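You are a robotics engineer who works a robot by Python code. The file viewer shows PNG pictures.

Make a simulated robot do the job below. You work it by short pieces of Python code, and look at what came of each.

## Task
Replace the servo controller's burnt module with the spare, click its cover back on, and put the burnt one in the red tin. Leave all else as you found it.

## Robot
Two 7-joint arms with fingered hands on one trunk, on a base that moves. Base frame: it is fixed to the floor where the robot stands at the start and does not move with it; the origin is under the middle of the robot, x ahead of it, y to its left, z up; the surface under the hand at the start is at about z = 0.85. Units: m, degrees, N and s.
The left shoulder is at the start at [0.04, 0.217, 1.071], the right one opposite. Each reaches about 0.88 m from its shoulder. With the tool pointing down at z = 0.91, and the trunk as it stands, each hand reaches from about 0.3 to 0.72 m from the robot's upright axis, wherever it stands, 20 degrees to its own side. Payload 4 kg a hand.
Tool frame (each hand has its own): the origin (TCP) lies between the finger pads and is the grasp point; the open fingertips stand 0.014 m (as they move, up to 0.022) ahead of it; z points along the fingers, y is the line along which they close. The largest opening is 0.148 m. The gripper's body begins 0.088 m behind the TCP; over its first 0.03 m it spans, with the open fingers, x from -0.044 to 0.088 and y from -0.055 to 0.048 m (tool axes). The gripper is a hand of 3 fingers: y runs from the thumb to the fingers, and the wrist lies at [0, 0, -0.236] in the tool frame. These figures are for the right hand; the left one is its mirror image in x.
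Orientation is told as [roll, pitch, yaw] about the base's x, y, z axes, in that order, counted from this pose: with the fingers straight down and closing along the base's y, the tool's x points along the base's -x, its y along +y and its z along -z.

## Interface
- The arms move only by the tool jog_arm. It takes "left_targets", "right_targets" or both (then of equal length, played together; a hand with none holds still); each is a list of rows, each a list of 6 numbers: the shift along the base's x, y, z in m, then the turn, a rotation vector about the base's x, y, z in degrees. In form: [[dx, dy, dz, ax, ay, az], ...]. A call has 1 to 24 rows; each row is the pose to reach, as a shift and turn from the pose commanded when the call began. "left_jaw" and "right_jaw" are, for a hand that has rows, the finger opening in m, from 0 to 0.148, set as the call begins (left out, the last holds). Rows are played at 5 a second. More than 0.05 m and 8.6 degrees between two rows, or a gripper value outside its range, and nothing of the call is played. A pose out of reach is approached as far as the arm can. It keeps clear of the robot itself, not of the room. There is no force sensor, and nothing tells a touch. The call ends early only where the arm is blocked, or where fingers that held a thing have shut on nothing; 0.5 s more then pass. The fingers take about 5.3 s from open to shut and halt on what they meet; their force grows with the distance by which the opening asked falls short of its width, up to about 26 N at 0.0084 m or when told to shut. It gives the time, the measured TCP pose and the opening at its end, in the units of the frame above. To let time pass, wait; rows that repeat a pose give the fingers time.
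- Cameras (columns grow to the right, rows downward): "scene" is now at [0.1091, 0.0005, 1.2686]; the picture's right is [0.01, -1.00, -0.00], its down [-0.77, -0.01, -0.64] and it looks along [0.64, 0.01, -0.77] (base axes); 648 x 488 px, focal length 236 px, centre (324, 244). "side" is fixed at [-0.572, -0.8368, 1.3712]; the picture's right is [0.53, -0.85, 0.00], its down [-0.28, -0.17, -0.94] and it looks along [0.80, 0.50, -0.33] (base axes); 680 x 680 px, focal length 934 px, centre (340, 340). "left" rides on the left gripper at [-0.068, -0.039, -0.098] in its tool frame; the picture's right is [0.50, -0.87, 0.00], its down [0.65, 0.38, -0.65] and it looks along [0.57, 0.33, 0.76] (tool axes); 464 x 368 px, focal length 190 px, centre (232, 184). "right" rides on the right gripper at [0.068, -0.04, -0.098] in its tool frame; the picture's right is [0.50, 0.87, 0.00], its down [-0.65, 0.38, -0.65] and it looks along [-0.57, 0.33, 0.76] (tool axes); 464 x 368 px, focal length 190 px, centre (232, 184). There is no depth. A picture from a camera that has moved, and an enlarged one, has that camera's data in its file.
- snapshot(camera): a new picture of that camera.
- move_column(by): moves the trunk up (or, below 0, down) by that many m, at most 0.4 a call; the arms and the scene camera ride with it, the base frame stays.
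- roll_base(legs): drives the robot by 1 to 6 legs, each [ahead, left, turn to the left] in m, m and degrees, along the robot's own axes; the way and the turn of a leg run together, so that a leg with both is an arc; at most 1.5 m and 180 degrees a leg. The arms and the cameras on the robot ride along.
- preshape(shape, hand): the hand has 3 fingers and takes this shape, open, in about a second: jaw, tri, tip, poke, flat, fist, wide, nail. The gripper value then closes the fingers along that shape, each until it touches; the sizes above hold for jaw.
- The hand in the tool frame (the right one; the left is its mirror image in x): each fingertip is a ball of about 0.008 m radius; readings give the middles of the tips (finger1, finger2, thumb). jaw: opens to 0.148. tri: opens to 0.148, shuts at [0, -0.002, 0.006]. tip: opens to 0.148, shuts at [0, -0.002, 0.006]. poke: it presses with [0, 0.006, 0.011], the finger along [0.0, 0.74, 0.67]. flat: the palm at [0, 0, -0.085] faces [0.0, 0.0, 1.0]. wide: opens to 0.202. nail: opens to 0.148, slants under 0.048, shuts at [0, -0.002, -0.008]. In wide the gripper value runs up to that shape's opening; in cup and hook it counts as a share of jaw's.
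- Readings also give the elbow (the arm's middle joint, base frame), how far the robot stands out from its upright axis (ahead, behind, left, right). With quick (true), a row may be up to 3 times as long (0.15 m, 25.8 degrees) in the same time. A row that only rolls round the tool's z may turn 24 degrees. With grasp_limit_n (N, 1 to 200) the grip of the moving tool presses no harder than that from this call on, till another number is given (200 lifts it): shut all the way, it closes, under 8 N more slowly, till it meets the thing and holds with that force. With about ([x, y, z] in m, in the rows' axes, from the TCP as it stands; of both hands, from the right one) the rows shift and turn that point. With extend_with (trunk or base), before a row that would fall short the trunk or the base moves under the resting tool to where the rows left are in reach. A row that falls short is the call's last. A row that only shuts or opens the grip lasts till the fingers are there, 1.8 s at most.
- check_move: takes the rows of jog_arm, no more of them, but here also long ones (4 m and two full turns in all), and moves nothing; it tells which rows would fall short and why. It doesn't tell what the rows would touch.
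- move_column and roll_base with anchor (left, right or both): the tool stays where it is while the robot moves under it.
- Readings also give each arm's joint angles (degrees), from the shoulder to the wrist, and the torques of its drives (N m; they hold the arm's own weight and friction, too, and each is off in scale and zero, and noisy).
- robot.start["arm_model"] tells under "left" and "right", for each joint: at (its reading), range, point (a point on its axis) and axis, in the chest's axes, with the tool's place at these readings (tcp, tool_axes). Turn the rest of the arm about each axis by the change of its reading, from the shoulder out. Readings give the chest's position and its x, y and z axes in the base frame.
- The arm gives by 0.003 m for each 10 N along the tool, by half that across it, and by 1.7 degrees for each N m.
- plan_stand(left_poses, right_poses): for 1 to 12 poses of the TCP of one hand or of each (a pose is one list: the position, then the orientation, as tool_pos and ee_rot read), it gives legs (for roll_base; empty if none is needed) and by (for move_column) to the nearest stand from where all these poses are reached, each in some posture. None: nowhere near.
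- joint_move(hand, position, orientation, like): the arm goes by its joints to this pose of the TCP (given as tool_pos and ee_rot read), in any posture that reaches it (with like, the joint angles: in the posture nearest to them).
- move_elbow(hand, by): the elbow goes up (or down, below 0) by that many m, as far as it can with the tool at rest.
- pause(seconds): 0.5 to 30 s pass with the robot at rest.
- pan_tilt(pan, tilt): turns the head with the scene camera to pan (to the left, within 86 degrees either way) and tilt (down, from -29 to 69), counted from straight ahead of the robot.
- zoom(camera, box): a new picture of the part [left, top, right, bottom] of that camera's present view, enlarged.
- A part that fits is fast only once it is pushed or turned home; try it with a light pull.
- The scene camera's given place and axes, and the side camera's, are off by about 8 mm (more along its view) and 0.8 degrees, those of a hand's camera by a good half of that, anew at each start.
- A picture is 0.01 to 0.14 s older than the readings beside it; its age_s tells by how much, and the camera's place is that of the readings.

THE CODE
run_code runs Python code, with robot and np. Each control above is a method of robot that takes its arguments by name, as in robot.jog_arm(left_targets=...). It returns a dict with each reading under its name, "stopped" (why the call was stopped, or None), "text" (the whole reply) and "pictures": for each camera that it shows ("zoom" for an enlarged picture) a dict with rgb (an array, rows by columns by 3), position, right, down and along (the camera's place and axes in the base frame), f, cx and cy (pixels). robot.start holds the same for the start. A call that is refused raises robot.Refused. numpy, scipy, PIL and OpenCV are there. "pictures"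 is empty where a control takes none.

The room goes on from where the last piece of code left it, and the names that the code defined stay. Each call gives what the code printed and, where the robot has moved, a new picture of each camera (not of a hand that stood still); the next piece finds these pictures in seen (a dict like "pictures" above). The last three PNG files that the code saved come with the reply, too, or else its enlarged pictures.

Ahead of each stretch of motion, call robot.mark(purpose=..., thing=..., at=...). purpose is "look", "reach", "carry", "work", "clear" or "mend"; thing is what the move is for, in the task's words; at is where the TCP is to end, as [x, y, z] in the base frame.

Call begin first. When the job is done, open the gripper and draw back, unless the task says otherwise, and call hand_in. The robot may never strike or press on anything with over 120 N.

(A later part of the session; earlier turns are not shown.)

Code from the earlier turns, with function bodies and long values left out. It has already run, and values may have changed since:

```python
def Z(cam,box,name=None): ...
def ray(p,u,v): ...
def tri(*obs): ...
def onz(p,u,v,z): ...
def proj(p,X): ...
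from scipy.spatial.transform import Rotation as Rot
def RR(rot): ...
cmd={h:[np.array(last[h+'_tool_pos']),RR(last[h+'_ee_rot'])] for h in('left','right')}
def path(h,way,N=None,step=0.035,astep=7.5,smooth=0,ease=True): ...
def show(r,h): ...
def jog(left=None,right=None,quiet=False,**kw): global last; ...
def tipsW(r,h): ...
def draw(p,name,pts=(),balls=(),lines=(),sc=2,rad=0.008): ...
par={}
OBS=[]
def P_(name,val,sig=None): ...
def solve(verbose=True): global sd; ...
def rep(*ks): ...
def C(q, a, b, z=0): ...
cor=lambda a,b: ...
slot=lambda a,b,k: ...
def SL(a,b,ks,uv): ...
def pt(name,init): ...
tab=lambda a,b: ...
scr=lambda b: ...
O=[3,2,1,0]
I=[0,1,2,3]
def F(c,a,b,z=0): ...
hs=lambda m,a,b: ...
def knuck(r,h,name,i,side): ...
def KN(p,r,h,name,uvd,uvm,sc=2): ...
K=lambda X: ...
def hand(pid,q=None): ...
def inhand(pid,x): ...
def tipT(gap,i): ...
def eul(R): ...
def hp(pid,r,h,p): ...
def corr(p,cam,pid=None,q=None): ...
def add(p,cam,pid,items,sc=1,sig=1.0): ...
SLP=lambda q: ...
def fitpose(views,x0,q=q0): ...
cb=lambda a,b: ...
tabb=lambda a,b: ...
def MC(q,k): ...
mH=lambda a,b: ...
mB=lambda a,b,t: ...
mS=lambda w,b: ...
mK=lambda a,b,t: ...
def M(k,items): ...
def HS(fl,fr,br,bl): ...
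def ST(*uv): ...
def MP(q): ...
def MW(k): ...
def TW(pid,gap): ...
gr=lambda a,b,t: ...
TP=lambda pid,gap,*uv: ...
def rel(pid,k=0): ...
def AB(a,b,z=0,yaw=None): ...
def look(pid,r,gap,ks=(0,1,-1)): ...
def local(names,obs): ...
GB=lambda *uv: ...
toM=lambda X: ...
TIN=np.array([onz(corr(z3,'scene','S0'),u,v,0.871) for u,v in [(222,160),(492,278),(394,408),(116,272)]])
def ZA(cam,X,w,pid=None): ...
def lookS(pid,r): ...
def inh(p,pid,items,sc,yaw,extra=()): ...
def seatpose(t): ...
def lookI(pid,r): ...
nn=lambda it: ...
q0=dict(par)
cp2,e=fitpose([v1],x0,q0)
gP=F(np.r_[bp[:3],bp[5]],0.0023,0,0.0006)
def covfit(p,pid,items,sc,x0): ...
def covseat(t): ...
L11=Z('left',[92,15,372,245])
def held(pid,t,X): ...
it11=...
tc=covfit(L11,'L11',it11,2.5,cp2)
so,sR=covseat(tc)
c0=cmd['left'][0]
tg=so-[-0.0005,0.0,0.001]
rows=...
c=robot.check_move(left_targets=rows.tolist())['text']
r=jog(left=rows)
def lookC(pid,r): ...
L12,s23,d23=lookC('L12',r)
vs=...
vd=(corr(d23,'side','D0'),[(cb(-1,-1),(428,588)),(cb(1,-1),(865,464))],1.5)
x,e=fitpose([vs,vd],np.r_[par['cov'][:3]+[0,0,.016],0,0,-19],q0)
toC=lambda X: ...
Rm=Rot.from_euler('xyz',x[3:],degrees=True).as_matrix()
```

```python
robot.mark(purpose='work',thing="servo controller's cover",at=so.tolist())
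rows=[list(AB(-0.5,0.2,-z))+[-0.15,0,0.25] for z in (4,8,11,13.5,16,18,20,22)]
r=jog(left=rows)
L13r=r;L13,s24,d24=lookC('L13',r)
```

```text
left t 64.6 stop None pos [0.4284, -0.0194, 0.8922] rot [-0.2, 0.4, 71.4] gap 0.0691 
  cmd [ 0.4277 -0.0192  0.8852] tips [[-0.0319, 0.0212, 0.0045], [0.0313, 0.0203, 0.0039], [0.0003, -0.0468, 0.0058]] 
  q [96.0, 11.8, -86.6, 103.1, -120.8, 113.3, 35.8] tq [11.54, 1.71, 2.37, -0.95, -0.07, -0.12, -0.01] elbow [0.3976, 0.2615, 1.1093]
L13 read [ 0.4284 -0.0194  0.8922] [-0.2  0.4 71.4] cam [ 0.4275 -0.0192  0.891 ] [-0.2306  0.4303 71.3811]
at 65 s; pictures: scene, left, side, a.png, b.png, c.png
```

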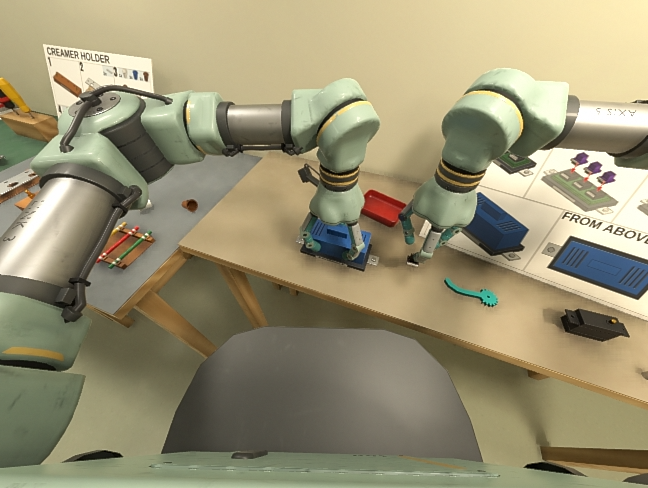

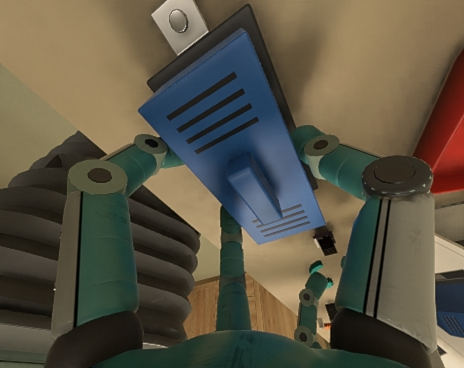

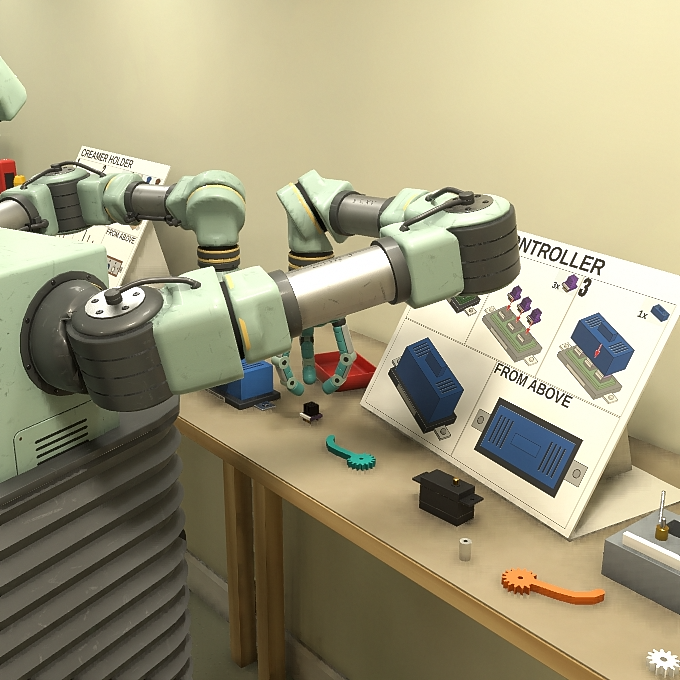

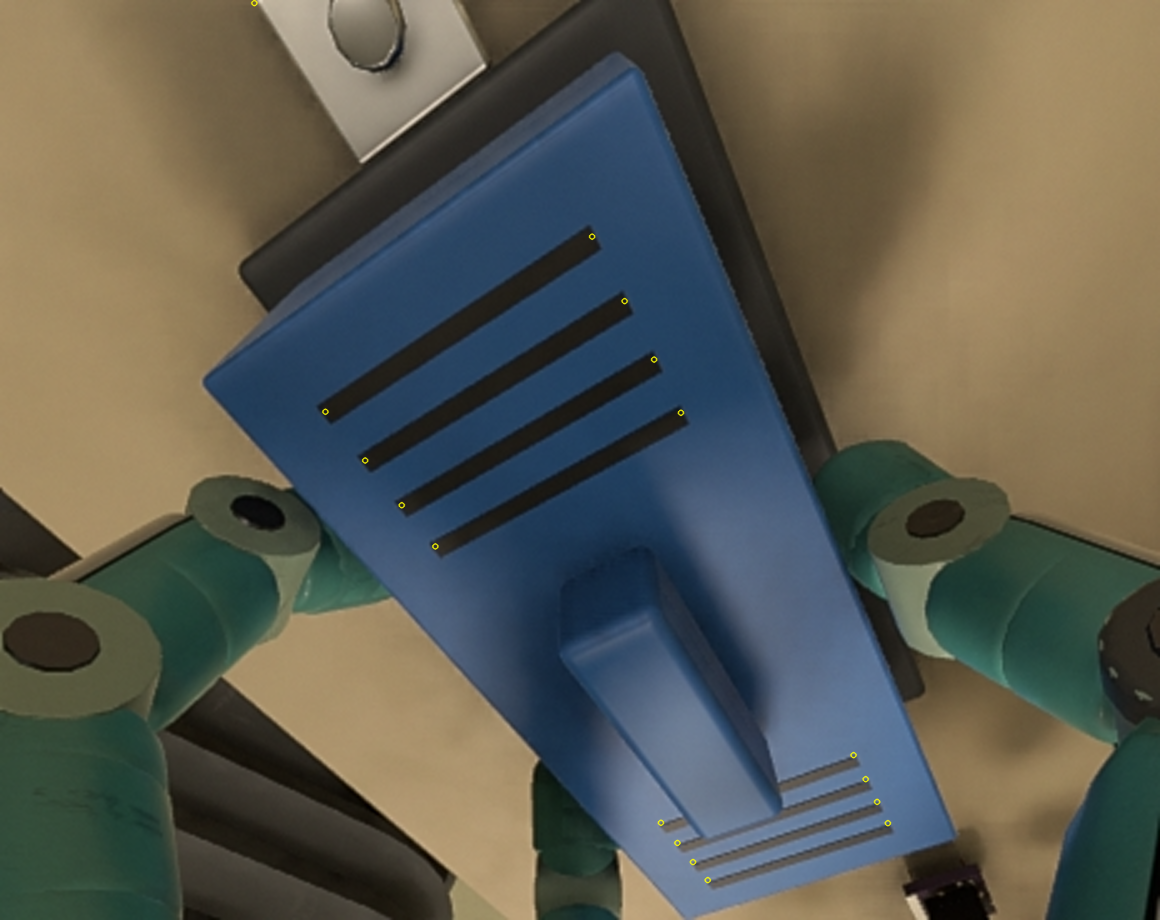

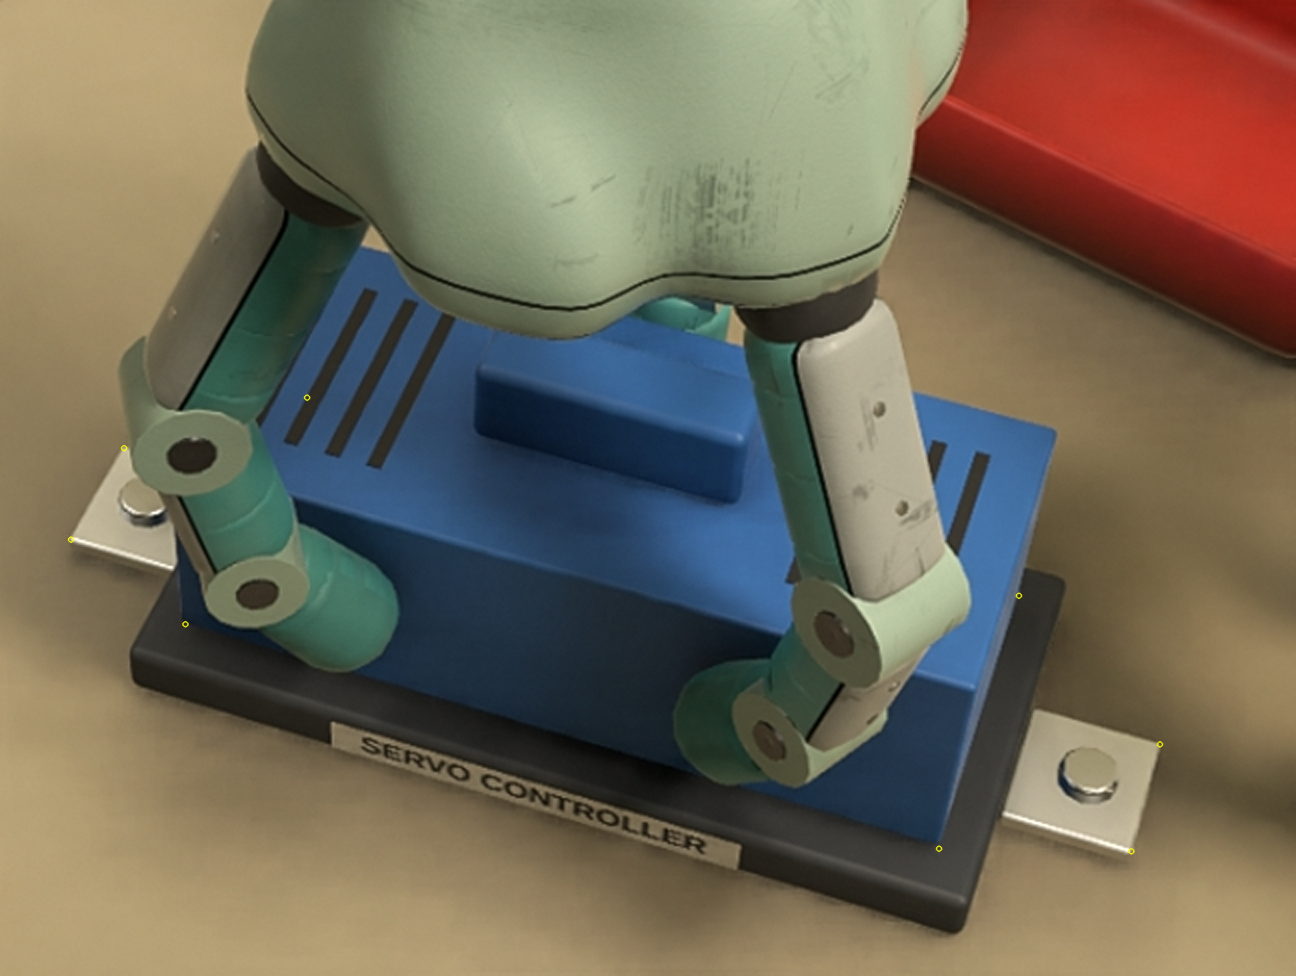

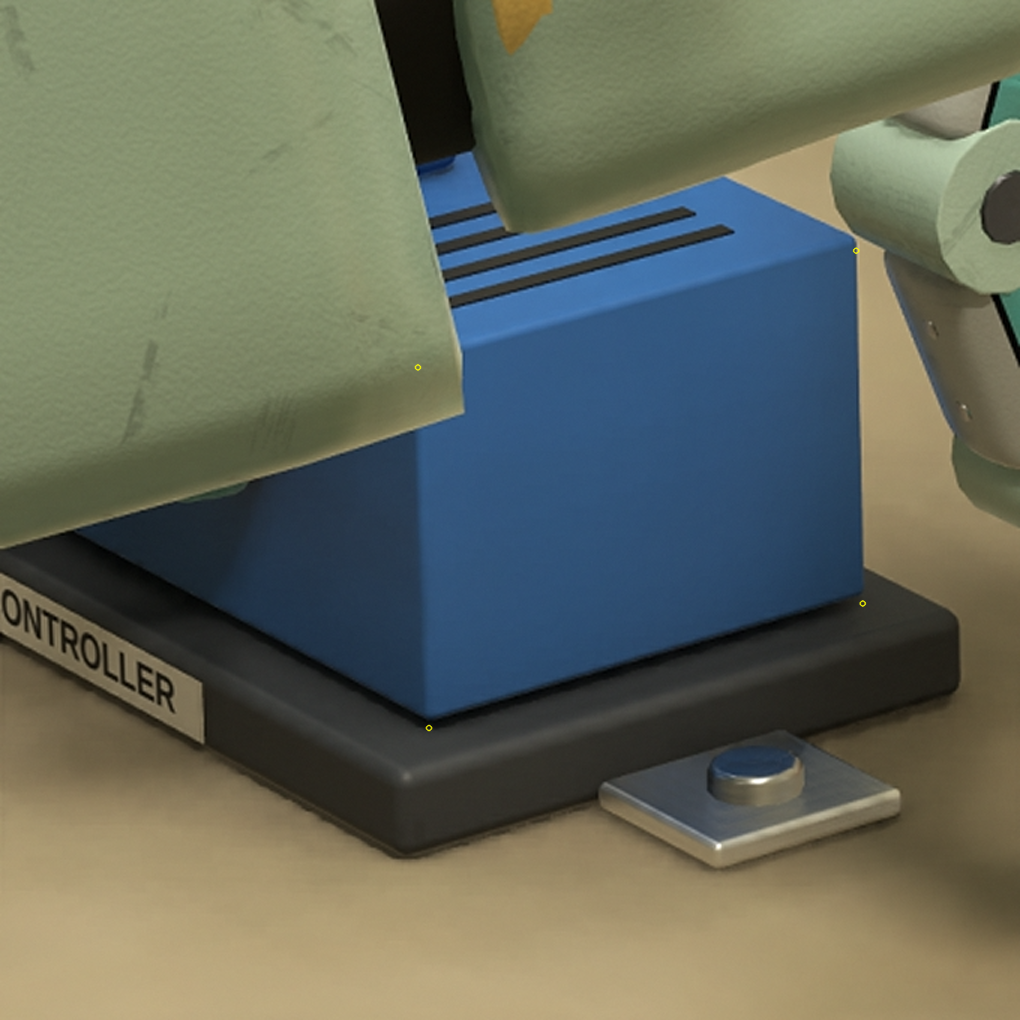

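```python
r=jog(left=[[0,0,-z,0,0,0] for z in (0.001,0.0025,0.004,0.0055)],left_jaw=0.064,grasp_limit_n=22)
L14r=r;L14,s25,d25=lookC('L14',r)
```

```text
left t 65.9 stop None pos [0.4283, -0.0195, 0.8903] rot [-0.6, 0.5, 71.3] gap 0.0673 
  cmd [ 0.4277 -0.0192  0.8797] tips [[-0.0287, 0.0196, 0.0057], [0.0287, 0.0197, 0.0054], [0.0003, -0.0468, 0.0058]] 
  q [95.7, 11.9, -86.7, 103.5, -121.1, 112.8, 36.2] tq [10.69, 2.11, 0.55, -1.64, -0.04, 0.01, -0.16] elbow [0.4023, 0.2665, 1.1086]
L14 read [ 0.4283 -0.0195  0.8903] [-0.6  0.5 71.3] cam [ 0.4273 -0.0187  0.8888] [-0.5283  0.5407 71.3038]
at 66 s; pictures: scene, side, a.png, b.png, c.png
```

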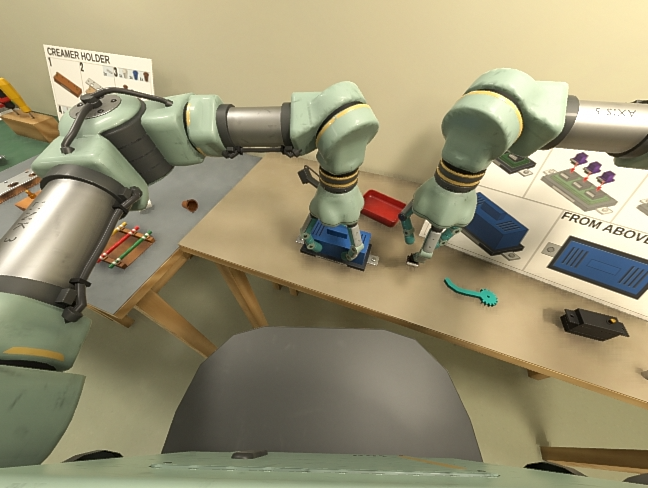

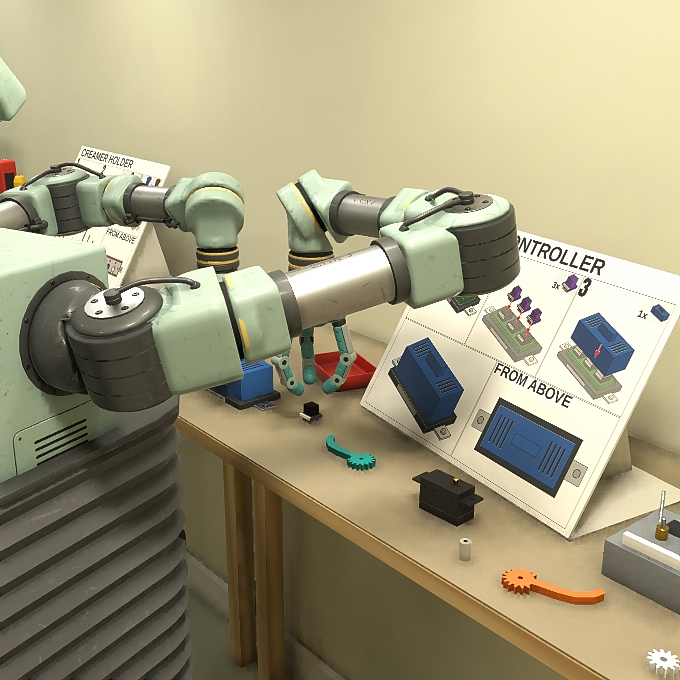

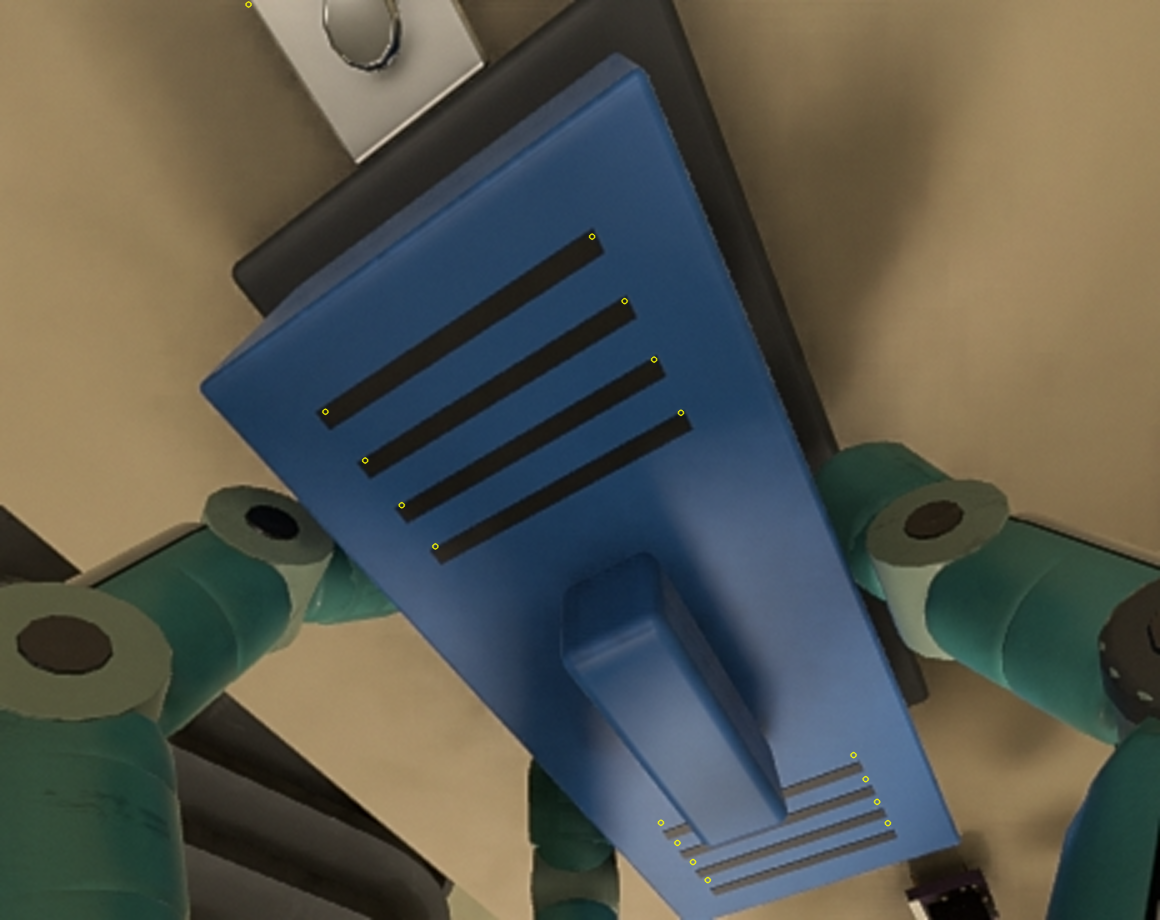

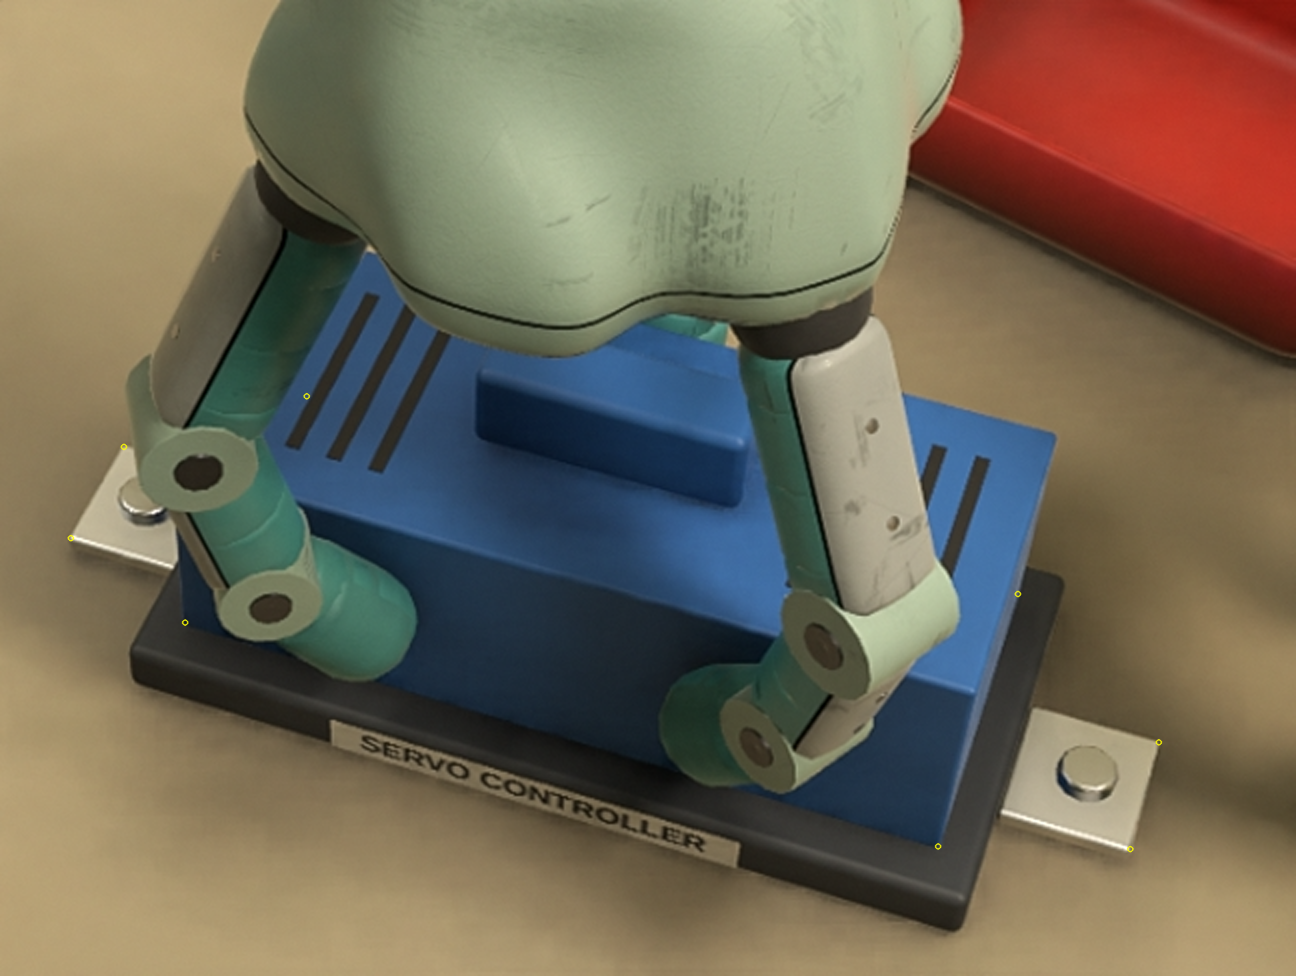

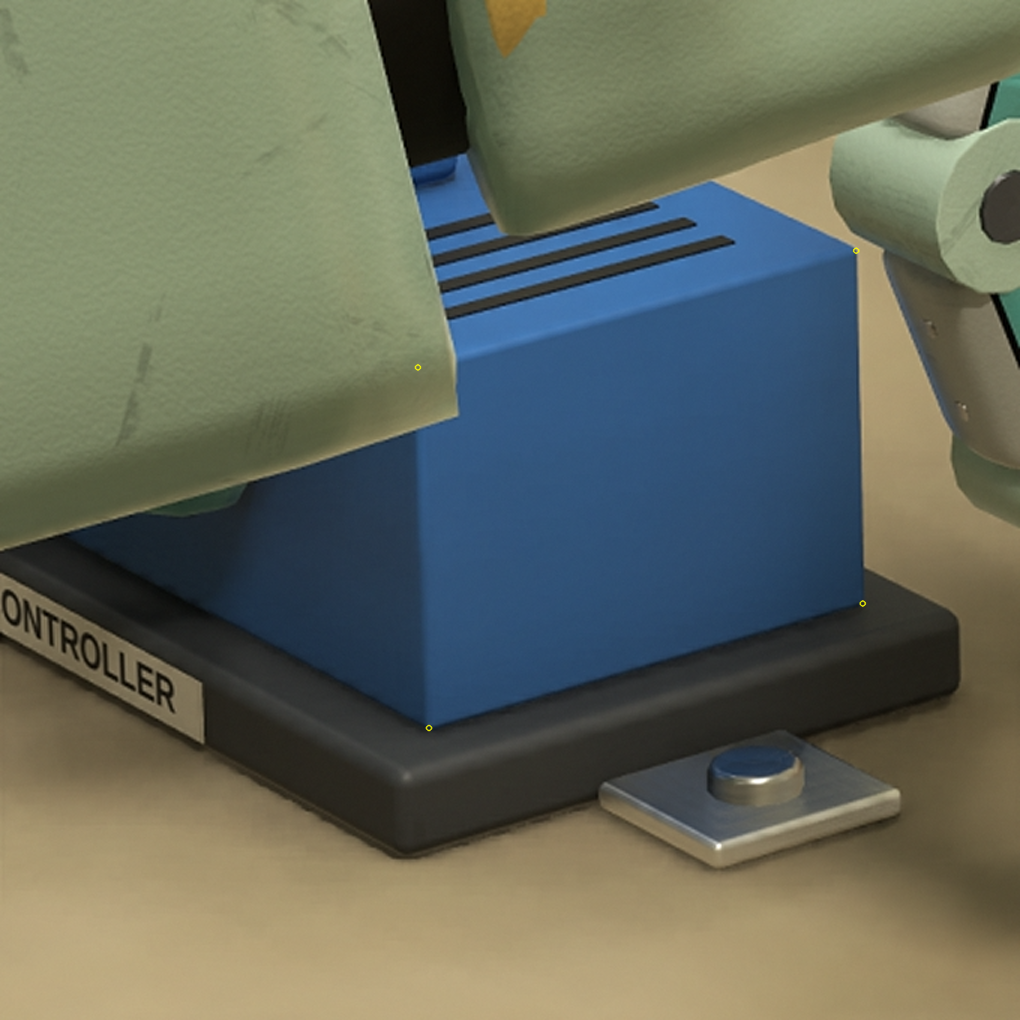

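```python
robot.mark(purpose='work',thing="servo controller's cover",at=(cmd['left'][0]+[0,0,0.011]).tolist())
r=jog(left=[[0,0,z,0,0,0] for z in (0.004,0.008,0.010,0.011)])
L15r=r;L15,s26,d26=lookC('L15',r)
```

```text
left t 67.3 stop None pos [0.4285, -0.0196, 0.8905] rot [0.0, 0.4, 71.4] gap 0.0661 
  cmd [ 0.4277 -0.0192  0.8907] tips [[-0.028, 0.021, 0.0048], [0.028, 0.0206, 0.0055], [-0.0002, -0.0463, 0.0061]] 
  q [96.1, 11.7, -86.7, 103.3, -120.6, 113.3, 36.0] tq [17.09, 0.77, 6.11, -1.37, 0.73, 0.54, -0.07] elbow [0.3989, 0.2613, 1.1125]
L15 read [ 0.4285 -0.0196  0.8905] [ 0.   0.4 71.4] cam [ 0.4284 -0.0195  0.8906] [-0.0457  0.3262 71.3027]
at 67 s; pictures: scene, side, a.png, b.png, c.png
```

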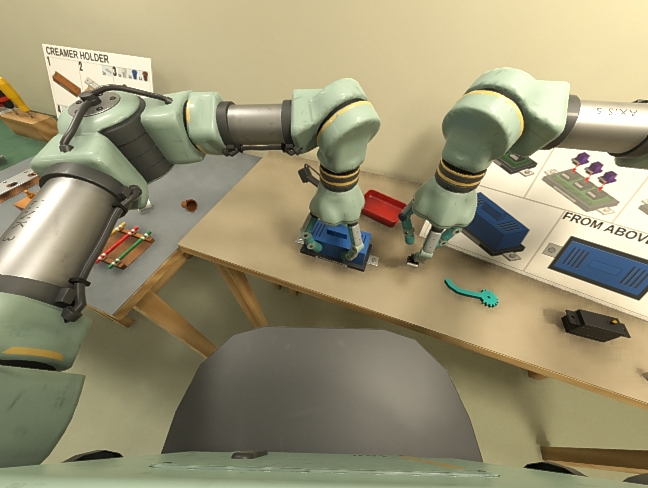

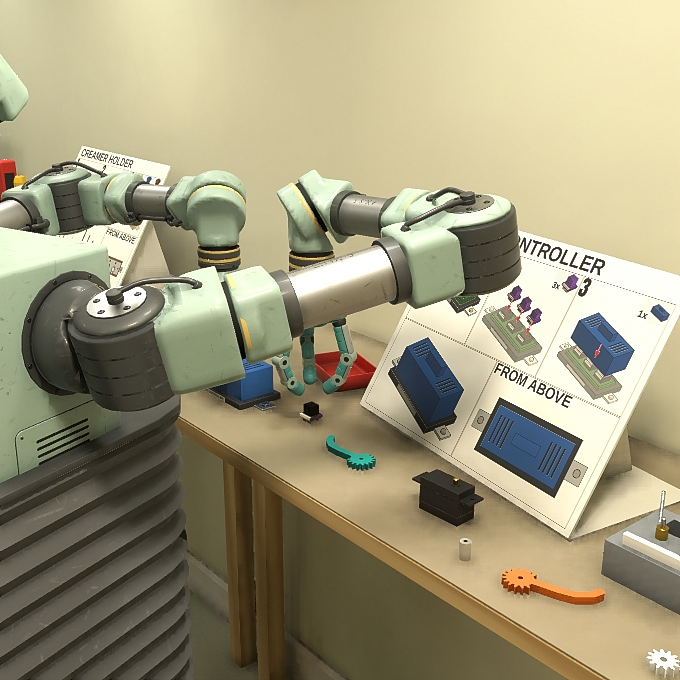

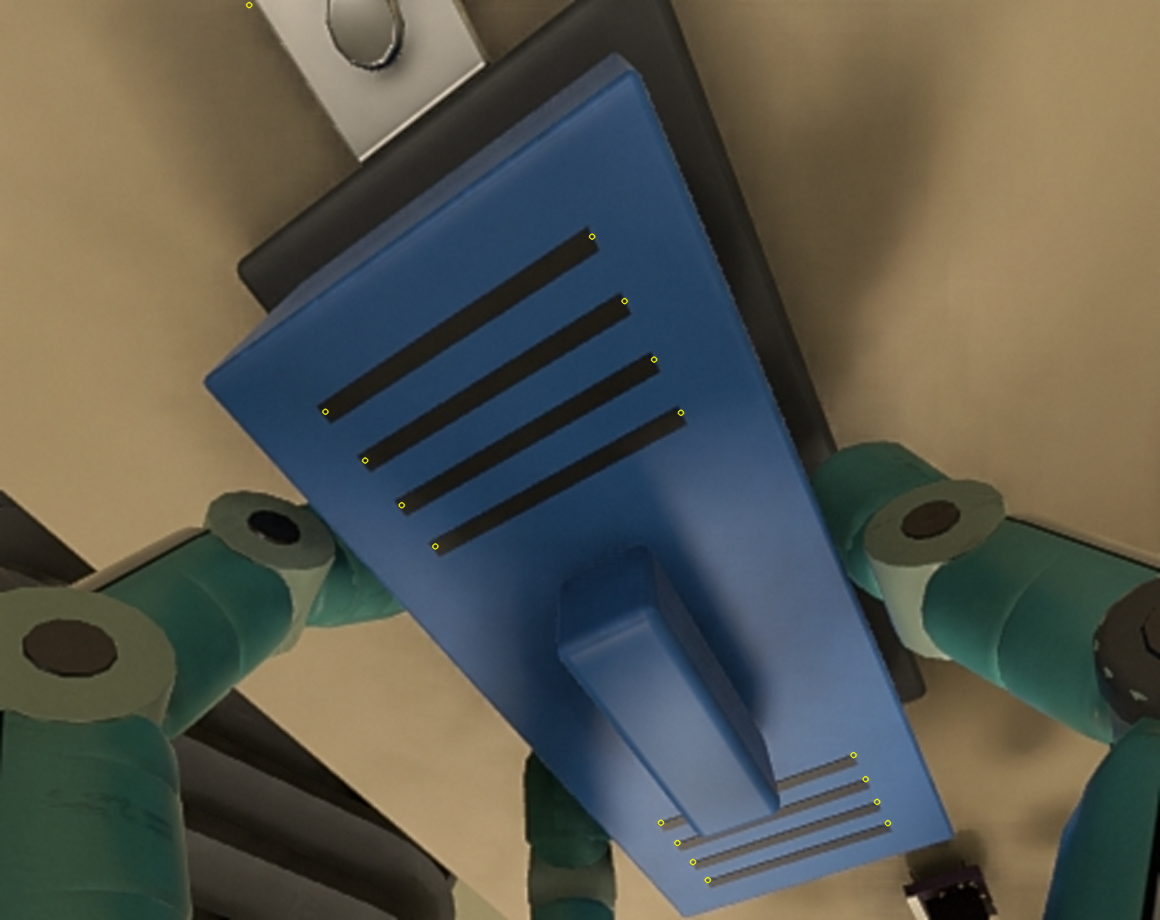

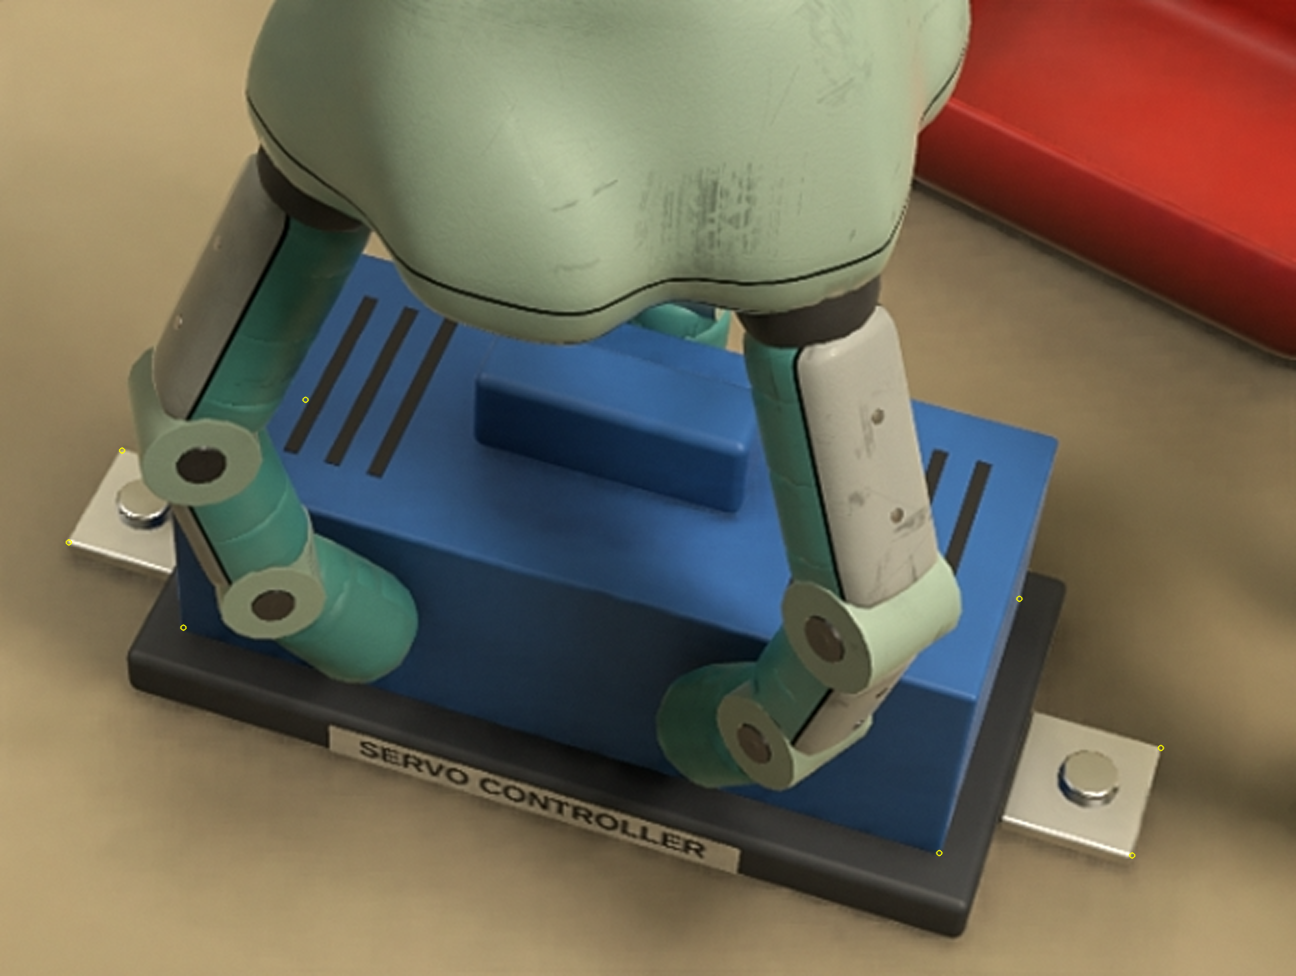

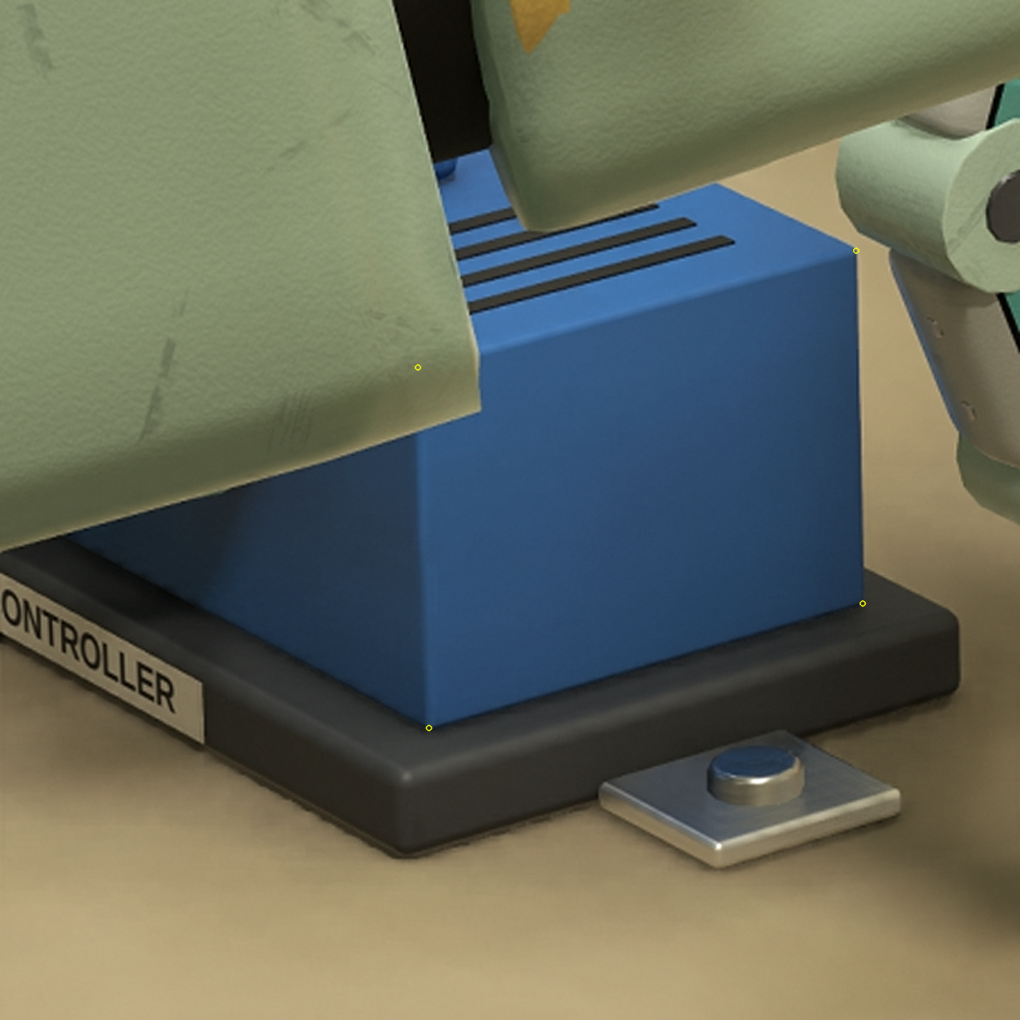

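```python
endL=np.array([0.435,0.11,1.0])
robot.mark(purpose='clear',thing="servo controller's cover",at=endL.tolist())
d=[0,0,-0.001,0,0,0]
r=jog(left=[d,d,d],left_jaw=0.104)
assert r['left_finger_gap']>0.094
c0=cmd['left'][0]
r=jog(left=path('left',[(c0+[0,0,0.04],None),(c0+[0,0.008,0.075],None),(endL,None)],N=8,smooth=2))
robot.mark(purpose='reach',thing='burnt module',at=gP.tolist())
dv=gP-hand('R15')[0];print(dv)
dv=np.r_[dv[:2]*0.5,0.8748-cmd['right'][0][2]]
r=jog(right=[np.r_[dv*f,0,0,0] for f in (0.2,0.5,0.8,1)])
R16r=r;R16,s27,d27=lookS('R16',r)
```

```text
left t 68.6 stop None pos [0.4271, -0.019, 0.8923] rot [0.2, 0.3, 71.3] gap 0.1026 
  cmd [ 0.4277 -0.0192  0.8897] tips [[-0.0518, 0.0301, 0.0075], [0.0517, 0.0299, 0.0052], [-0.0001, -0.0611, 0.006]] 
  q [96.1, 11.7, -86.7, 103.1, -120.4, 113.4, 35.8] tq [16.03, 1.45, 5.26, -1.45, 0.08, 0.07, -0.03] elbow [0.3994, 0.2619, 1.1113]
left t 70.7 stop None pos [0.4344, 0.1109, 1.0004] rot [0.1, 0.5, 71.2] gap 0.1044 
  cmd [0.435 0.11  1.   ] tips [[-0.0505, 0.0302, 0.0064], [0.0517, 0.0299, 0.0052], [-0.0004, -0.0595, 0.0054]] 
  q [109.5, 30.2, -84.5, 106.8, -111.6, 122.8, 17.9] tq [14.55, 1.23, 5.03, -2.5, 0.06, 0.08, -0.08] elbow [0.3512, 0.3747, 1.1842]
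[ 0.0009 -0.0011 -0.0336]
right t 72.8 stop None pos [0.4108, -0.1858, 0.8753] rot [0.1, -0.2, 131.4] gap 0.0308 
  cmd [ 0.4118 -0.1861  0.8748] tips [[0.0206, 0.0107, 0.0061], [-0.02, 0.0105, 0.0045], [-0.0004, -0.0234, 0.0063]] 
  q [102.9, 44.2, -98.1, 122.5, -114.3, 103.6, 3.6] tq [15.39, -3.52, 7.27, -1.22, -0.07, 0.06, 0.11] elbow [0.3175, -0.45, 1.1283]
R16 read [ 0.4108 -0.1858  0.8753] [  0.1  -0.2 131.4] cam [ 0.4118 -0.1856  0.8757] [  0.1162  -0.1094 131.3668]
at 73 s; pictures: scene, right, left, side, a.png, b.png, c.png
```

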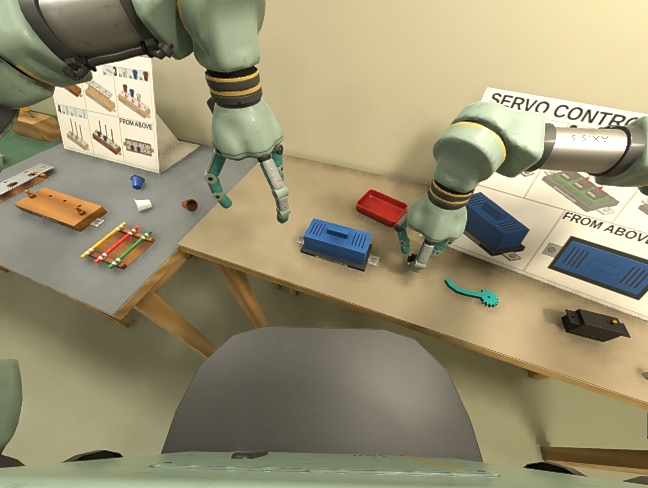

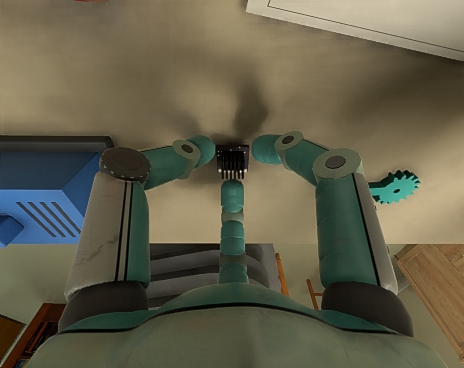

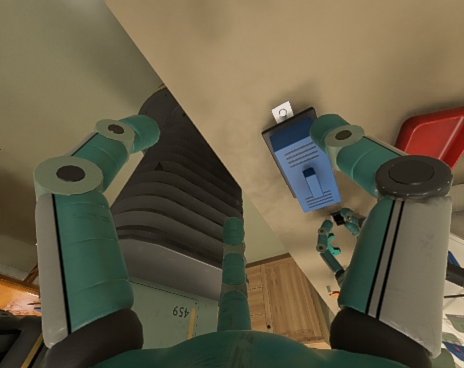

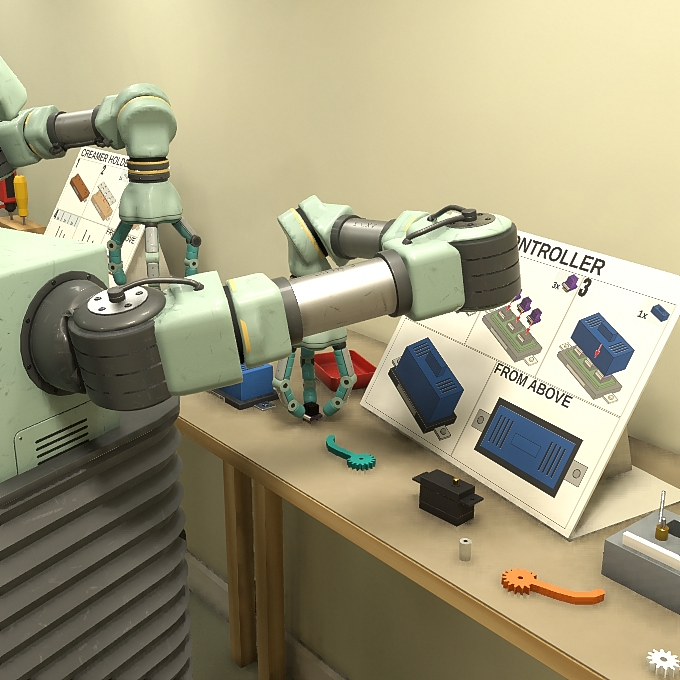

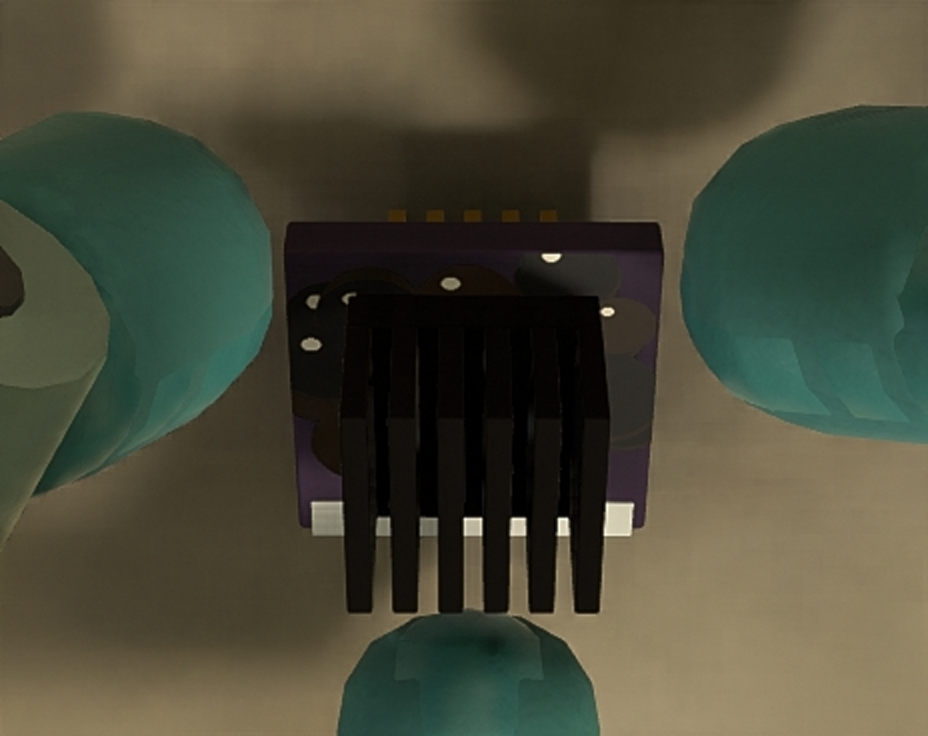

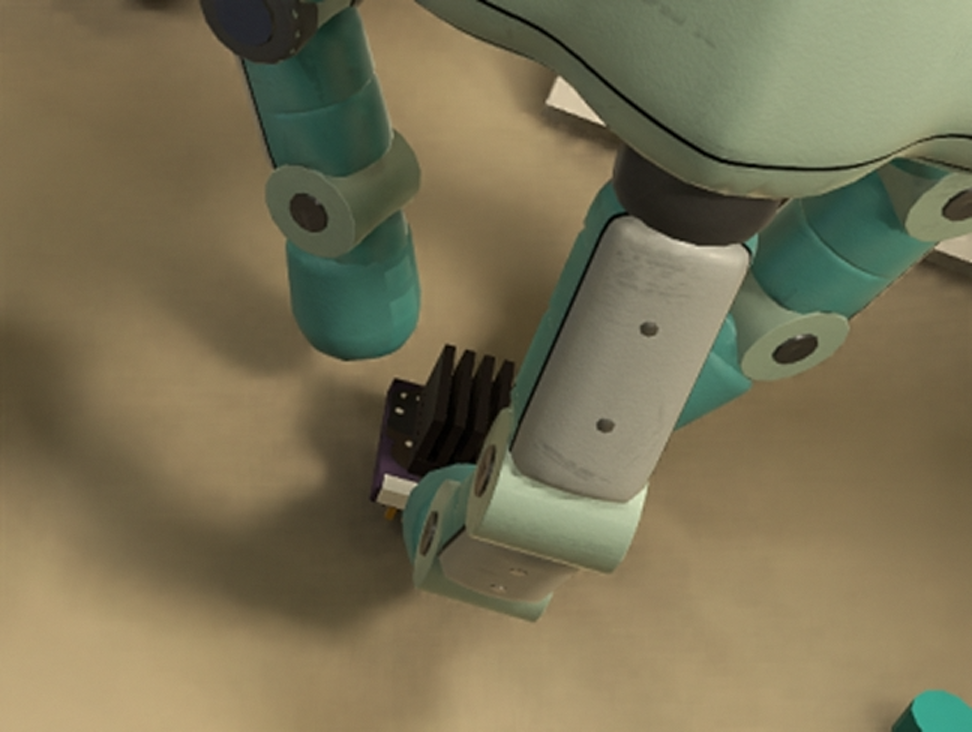

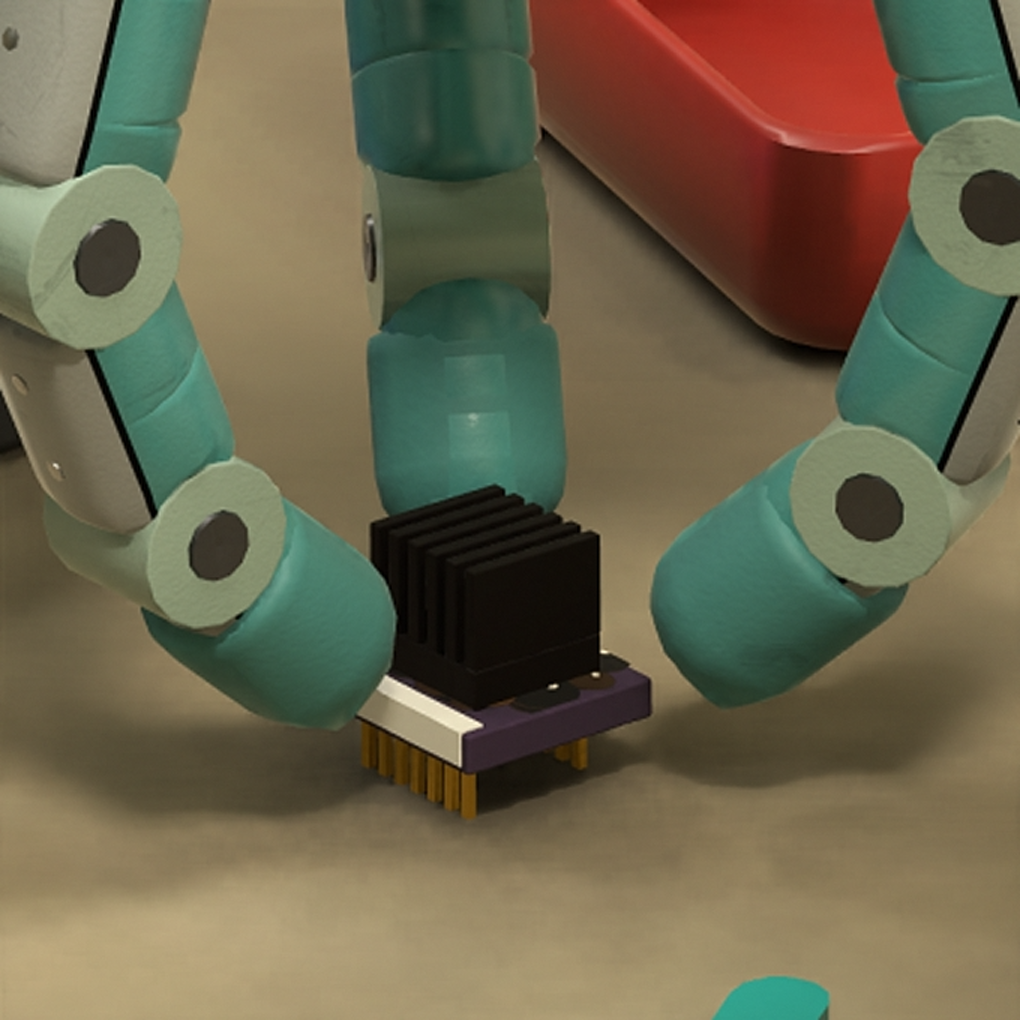

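```python
r=jog(right=[[0,0,0,0,0,0]],right_jaw=0.0,grasp_limit_n=14)
R17r=r;R17=Z('right',[192,125,272,190]);draw(R17,'a.png',sc=1.5)
s28=Z('scene',[345,165,425,235]);draw(corr(s28,'scene'),'b.png',pts=list(TIN)+[TIN.mean(0)],sc=1.5)
```

```text
right t 74.0 stop None pos [0.411, -0.1857, 0.8752] rot [0.1, -0.2, 131.4] gap 0.0174 
  cmd [ 0.4118 -0.1861  0.8748] tips [[0.0133, 0.0069, 0.0045], [-0.0129, 0.0065, 0.0052], [-0.0004, -0.015, 0.0048]] 
  q [102.9, 44.1, -98.1, 122.5, -114.3, 103.6, 3.6] tq [15.49, -2.86, 7.62, -0.8, -0.06, 0.08, 0.15] elbow [0.3175, -0.45, 1.1283]
at 74 s; pictures: scene, right, side, a.png, b.png
```

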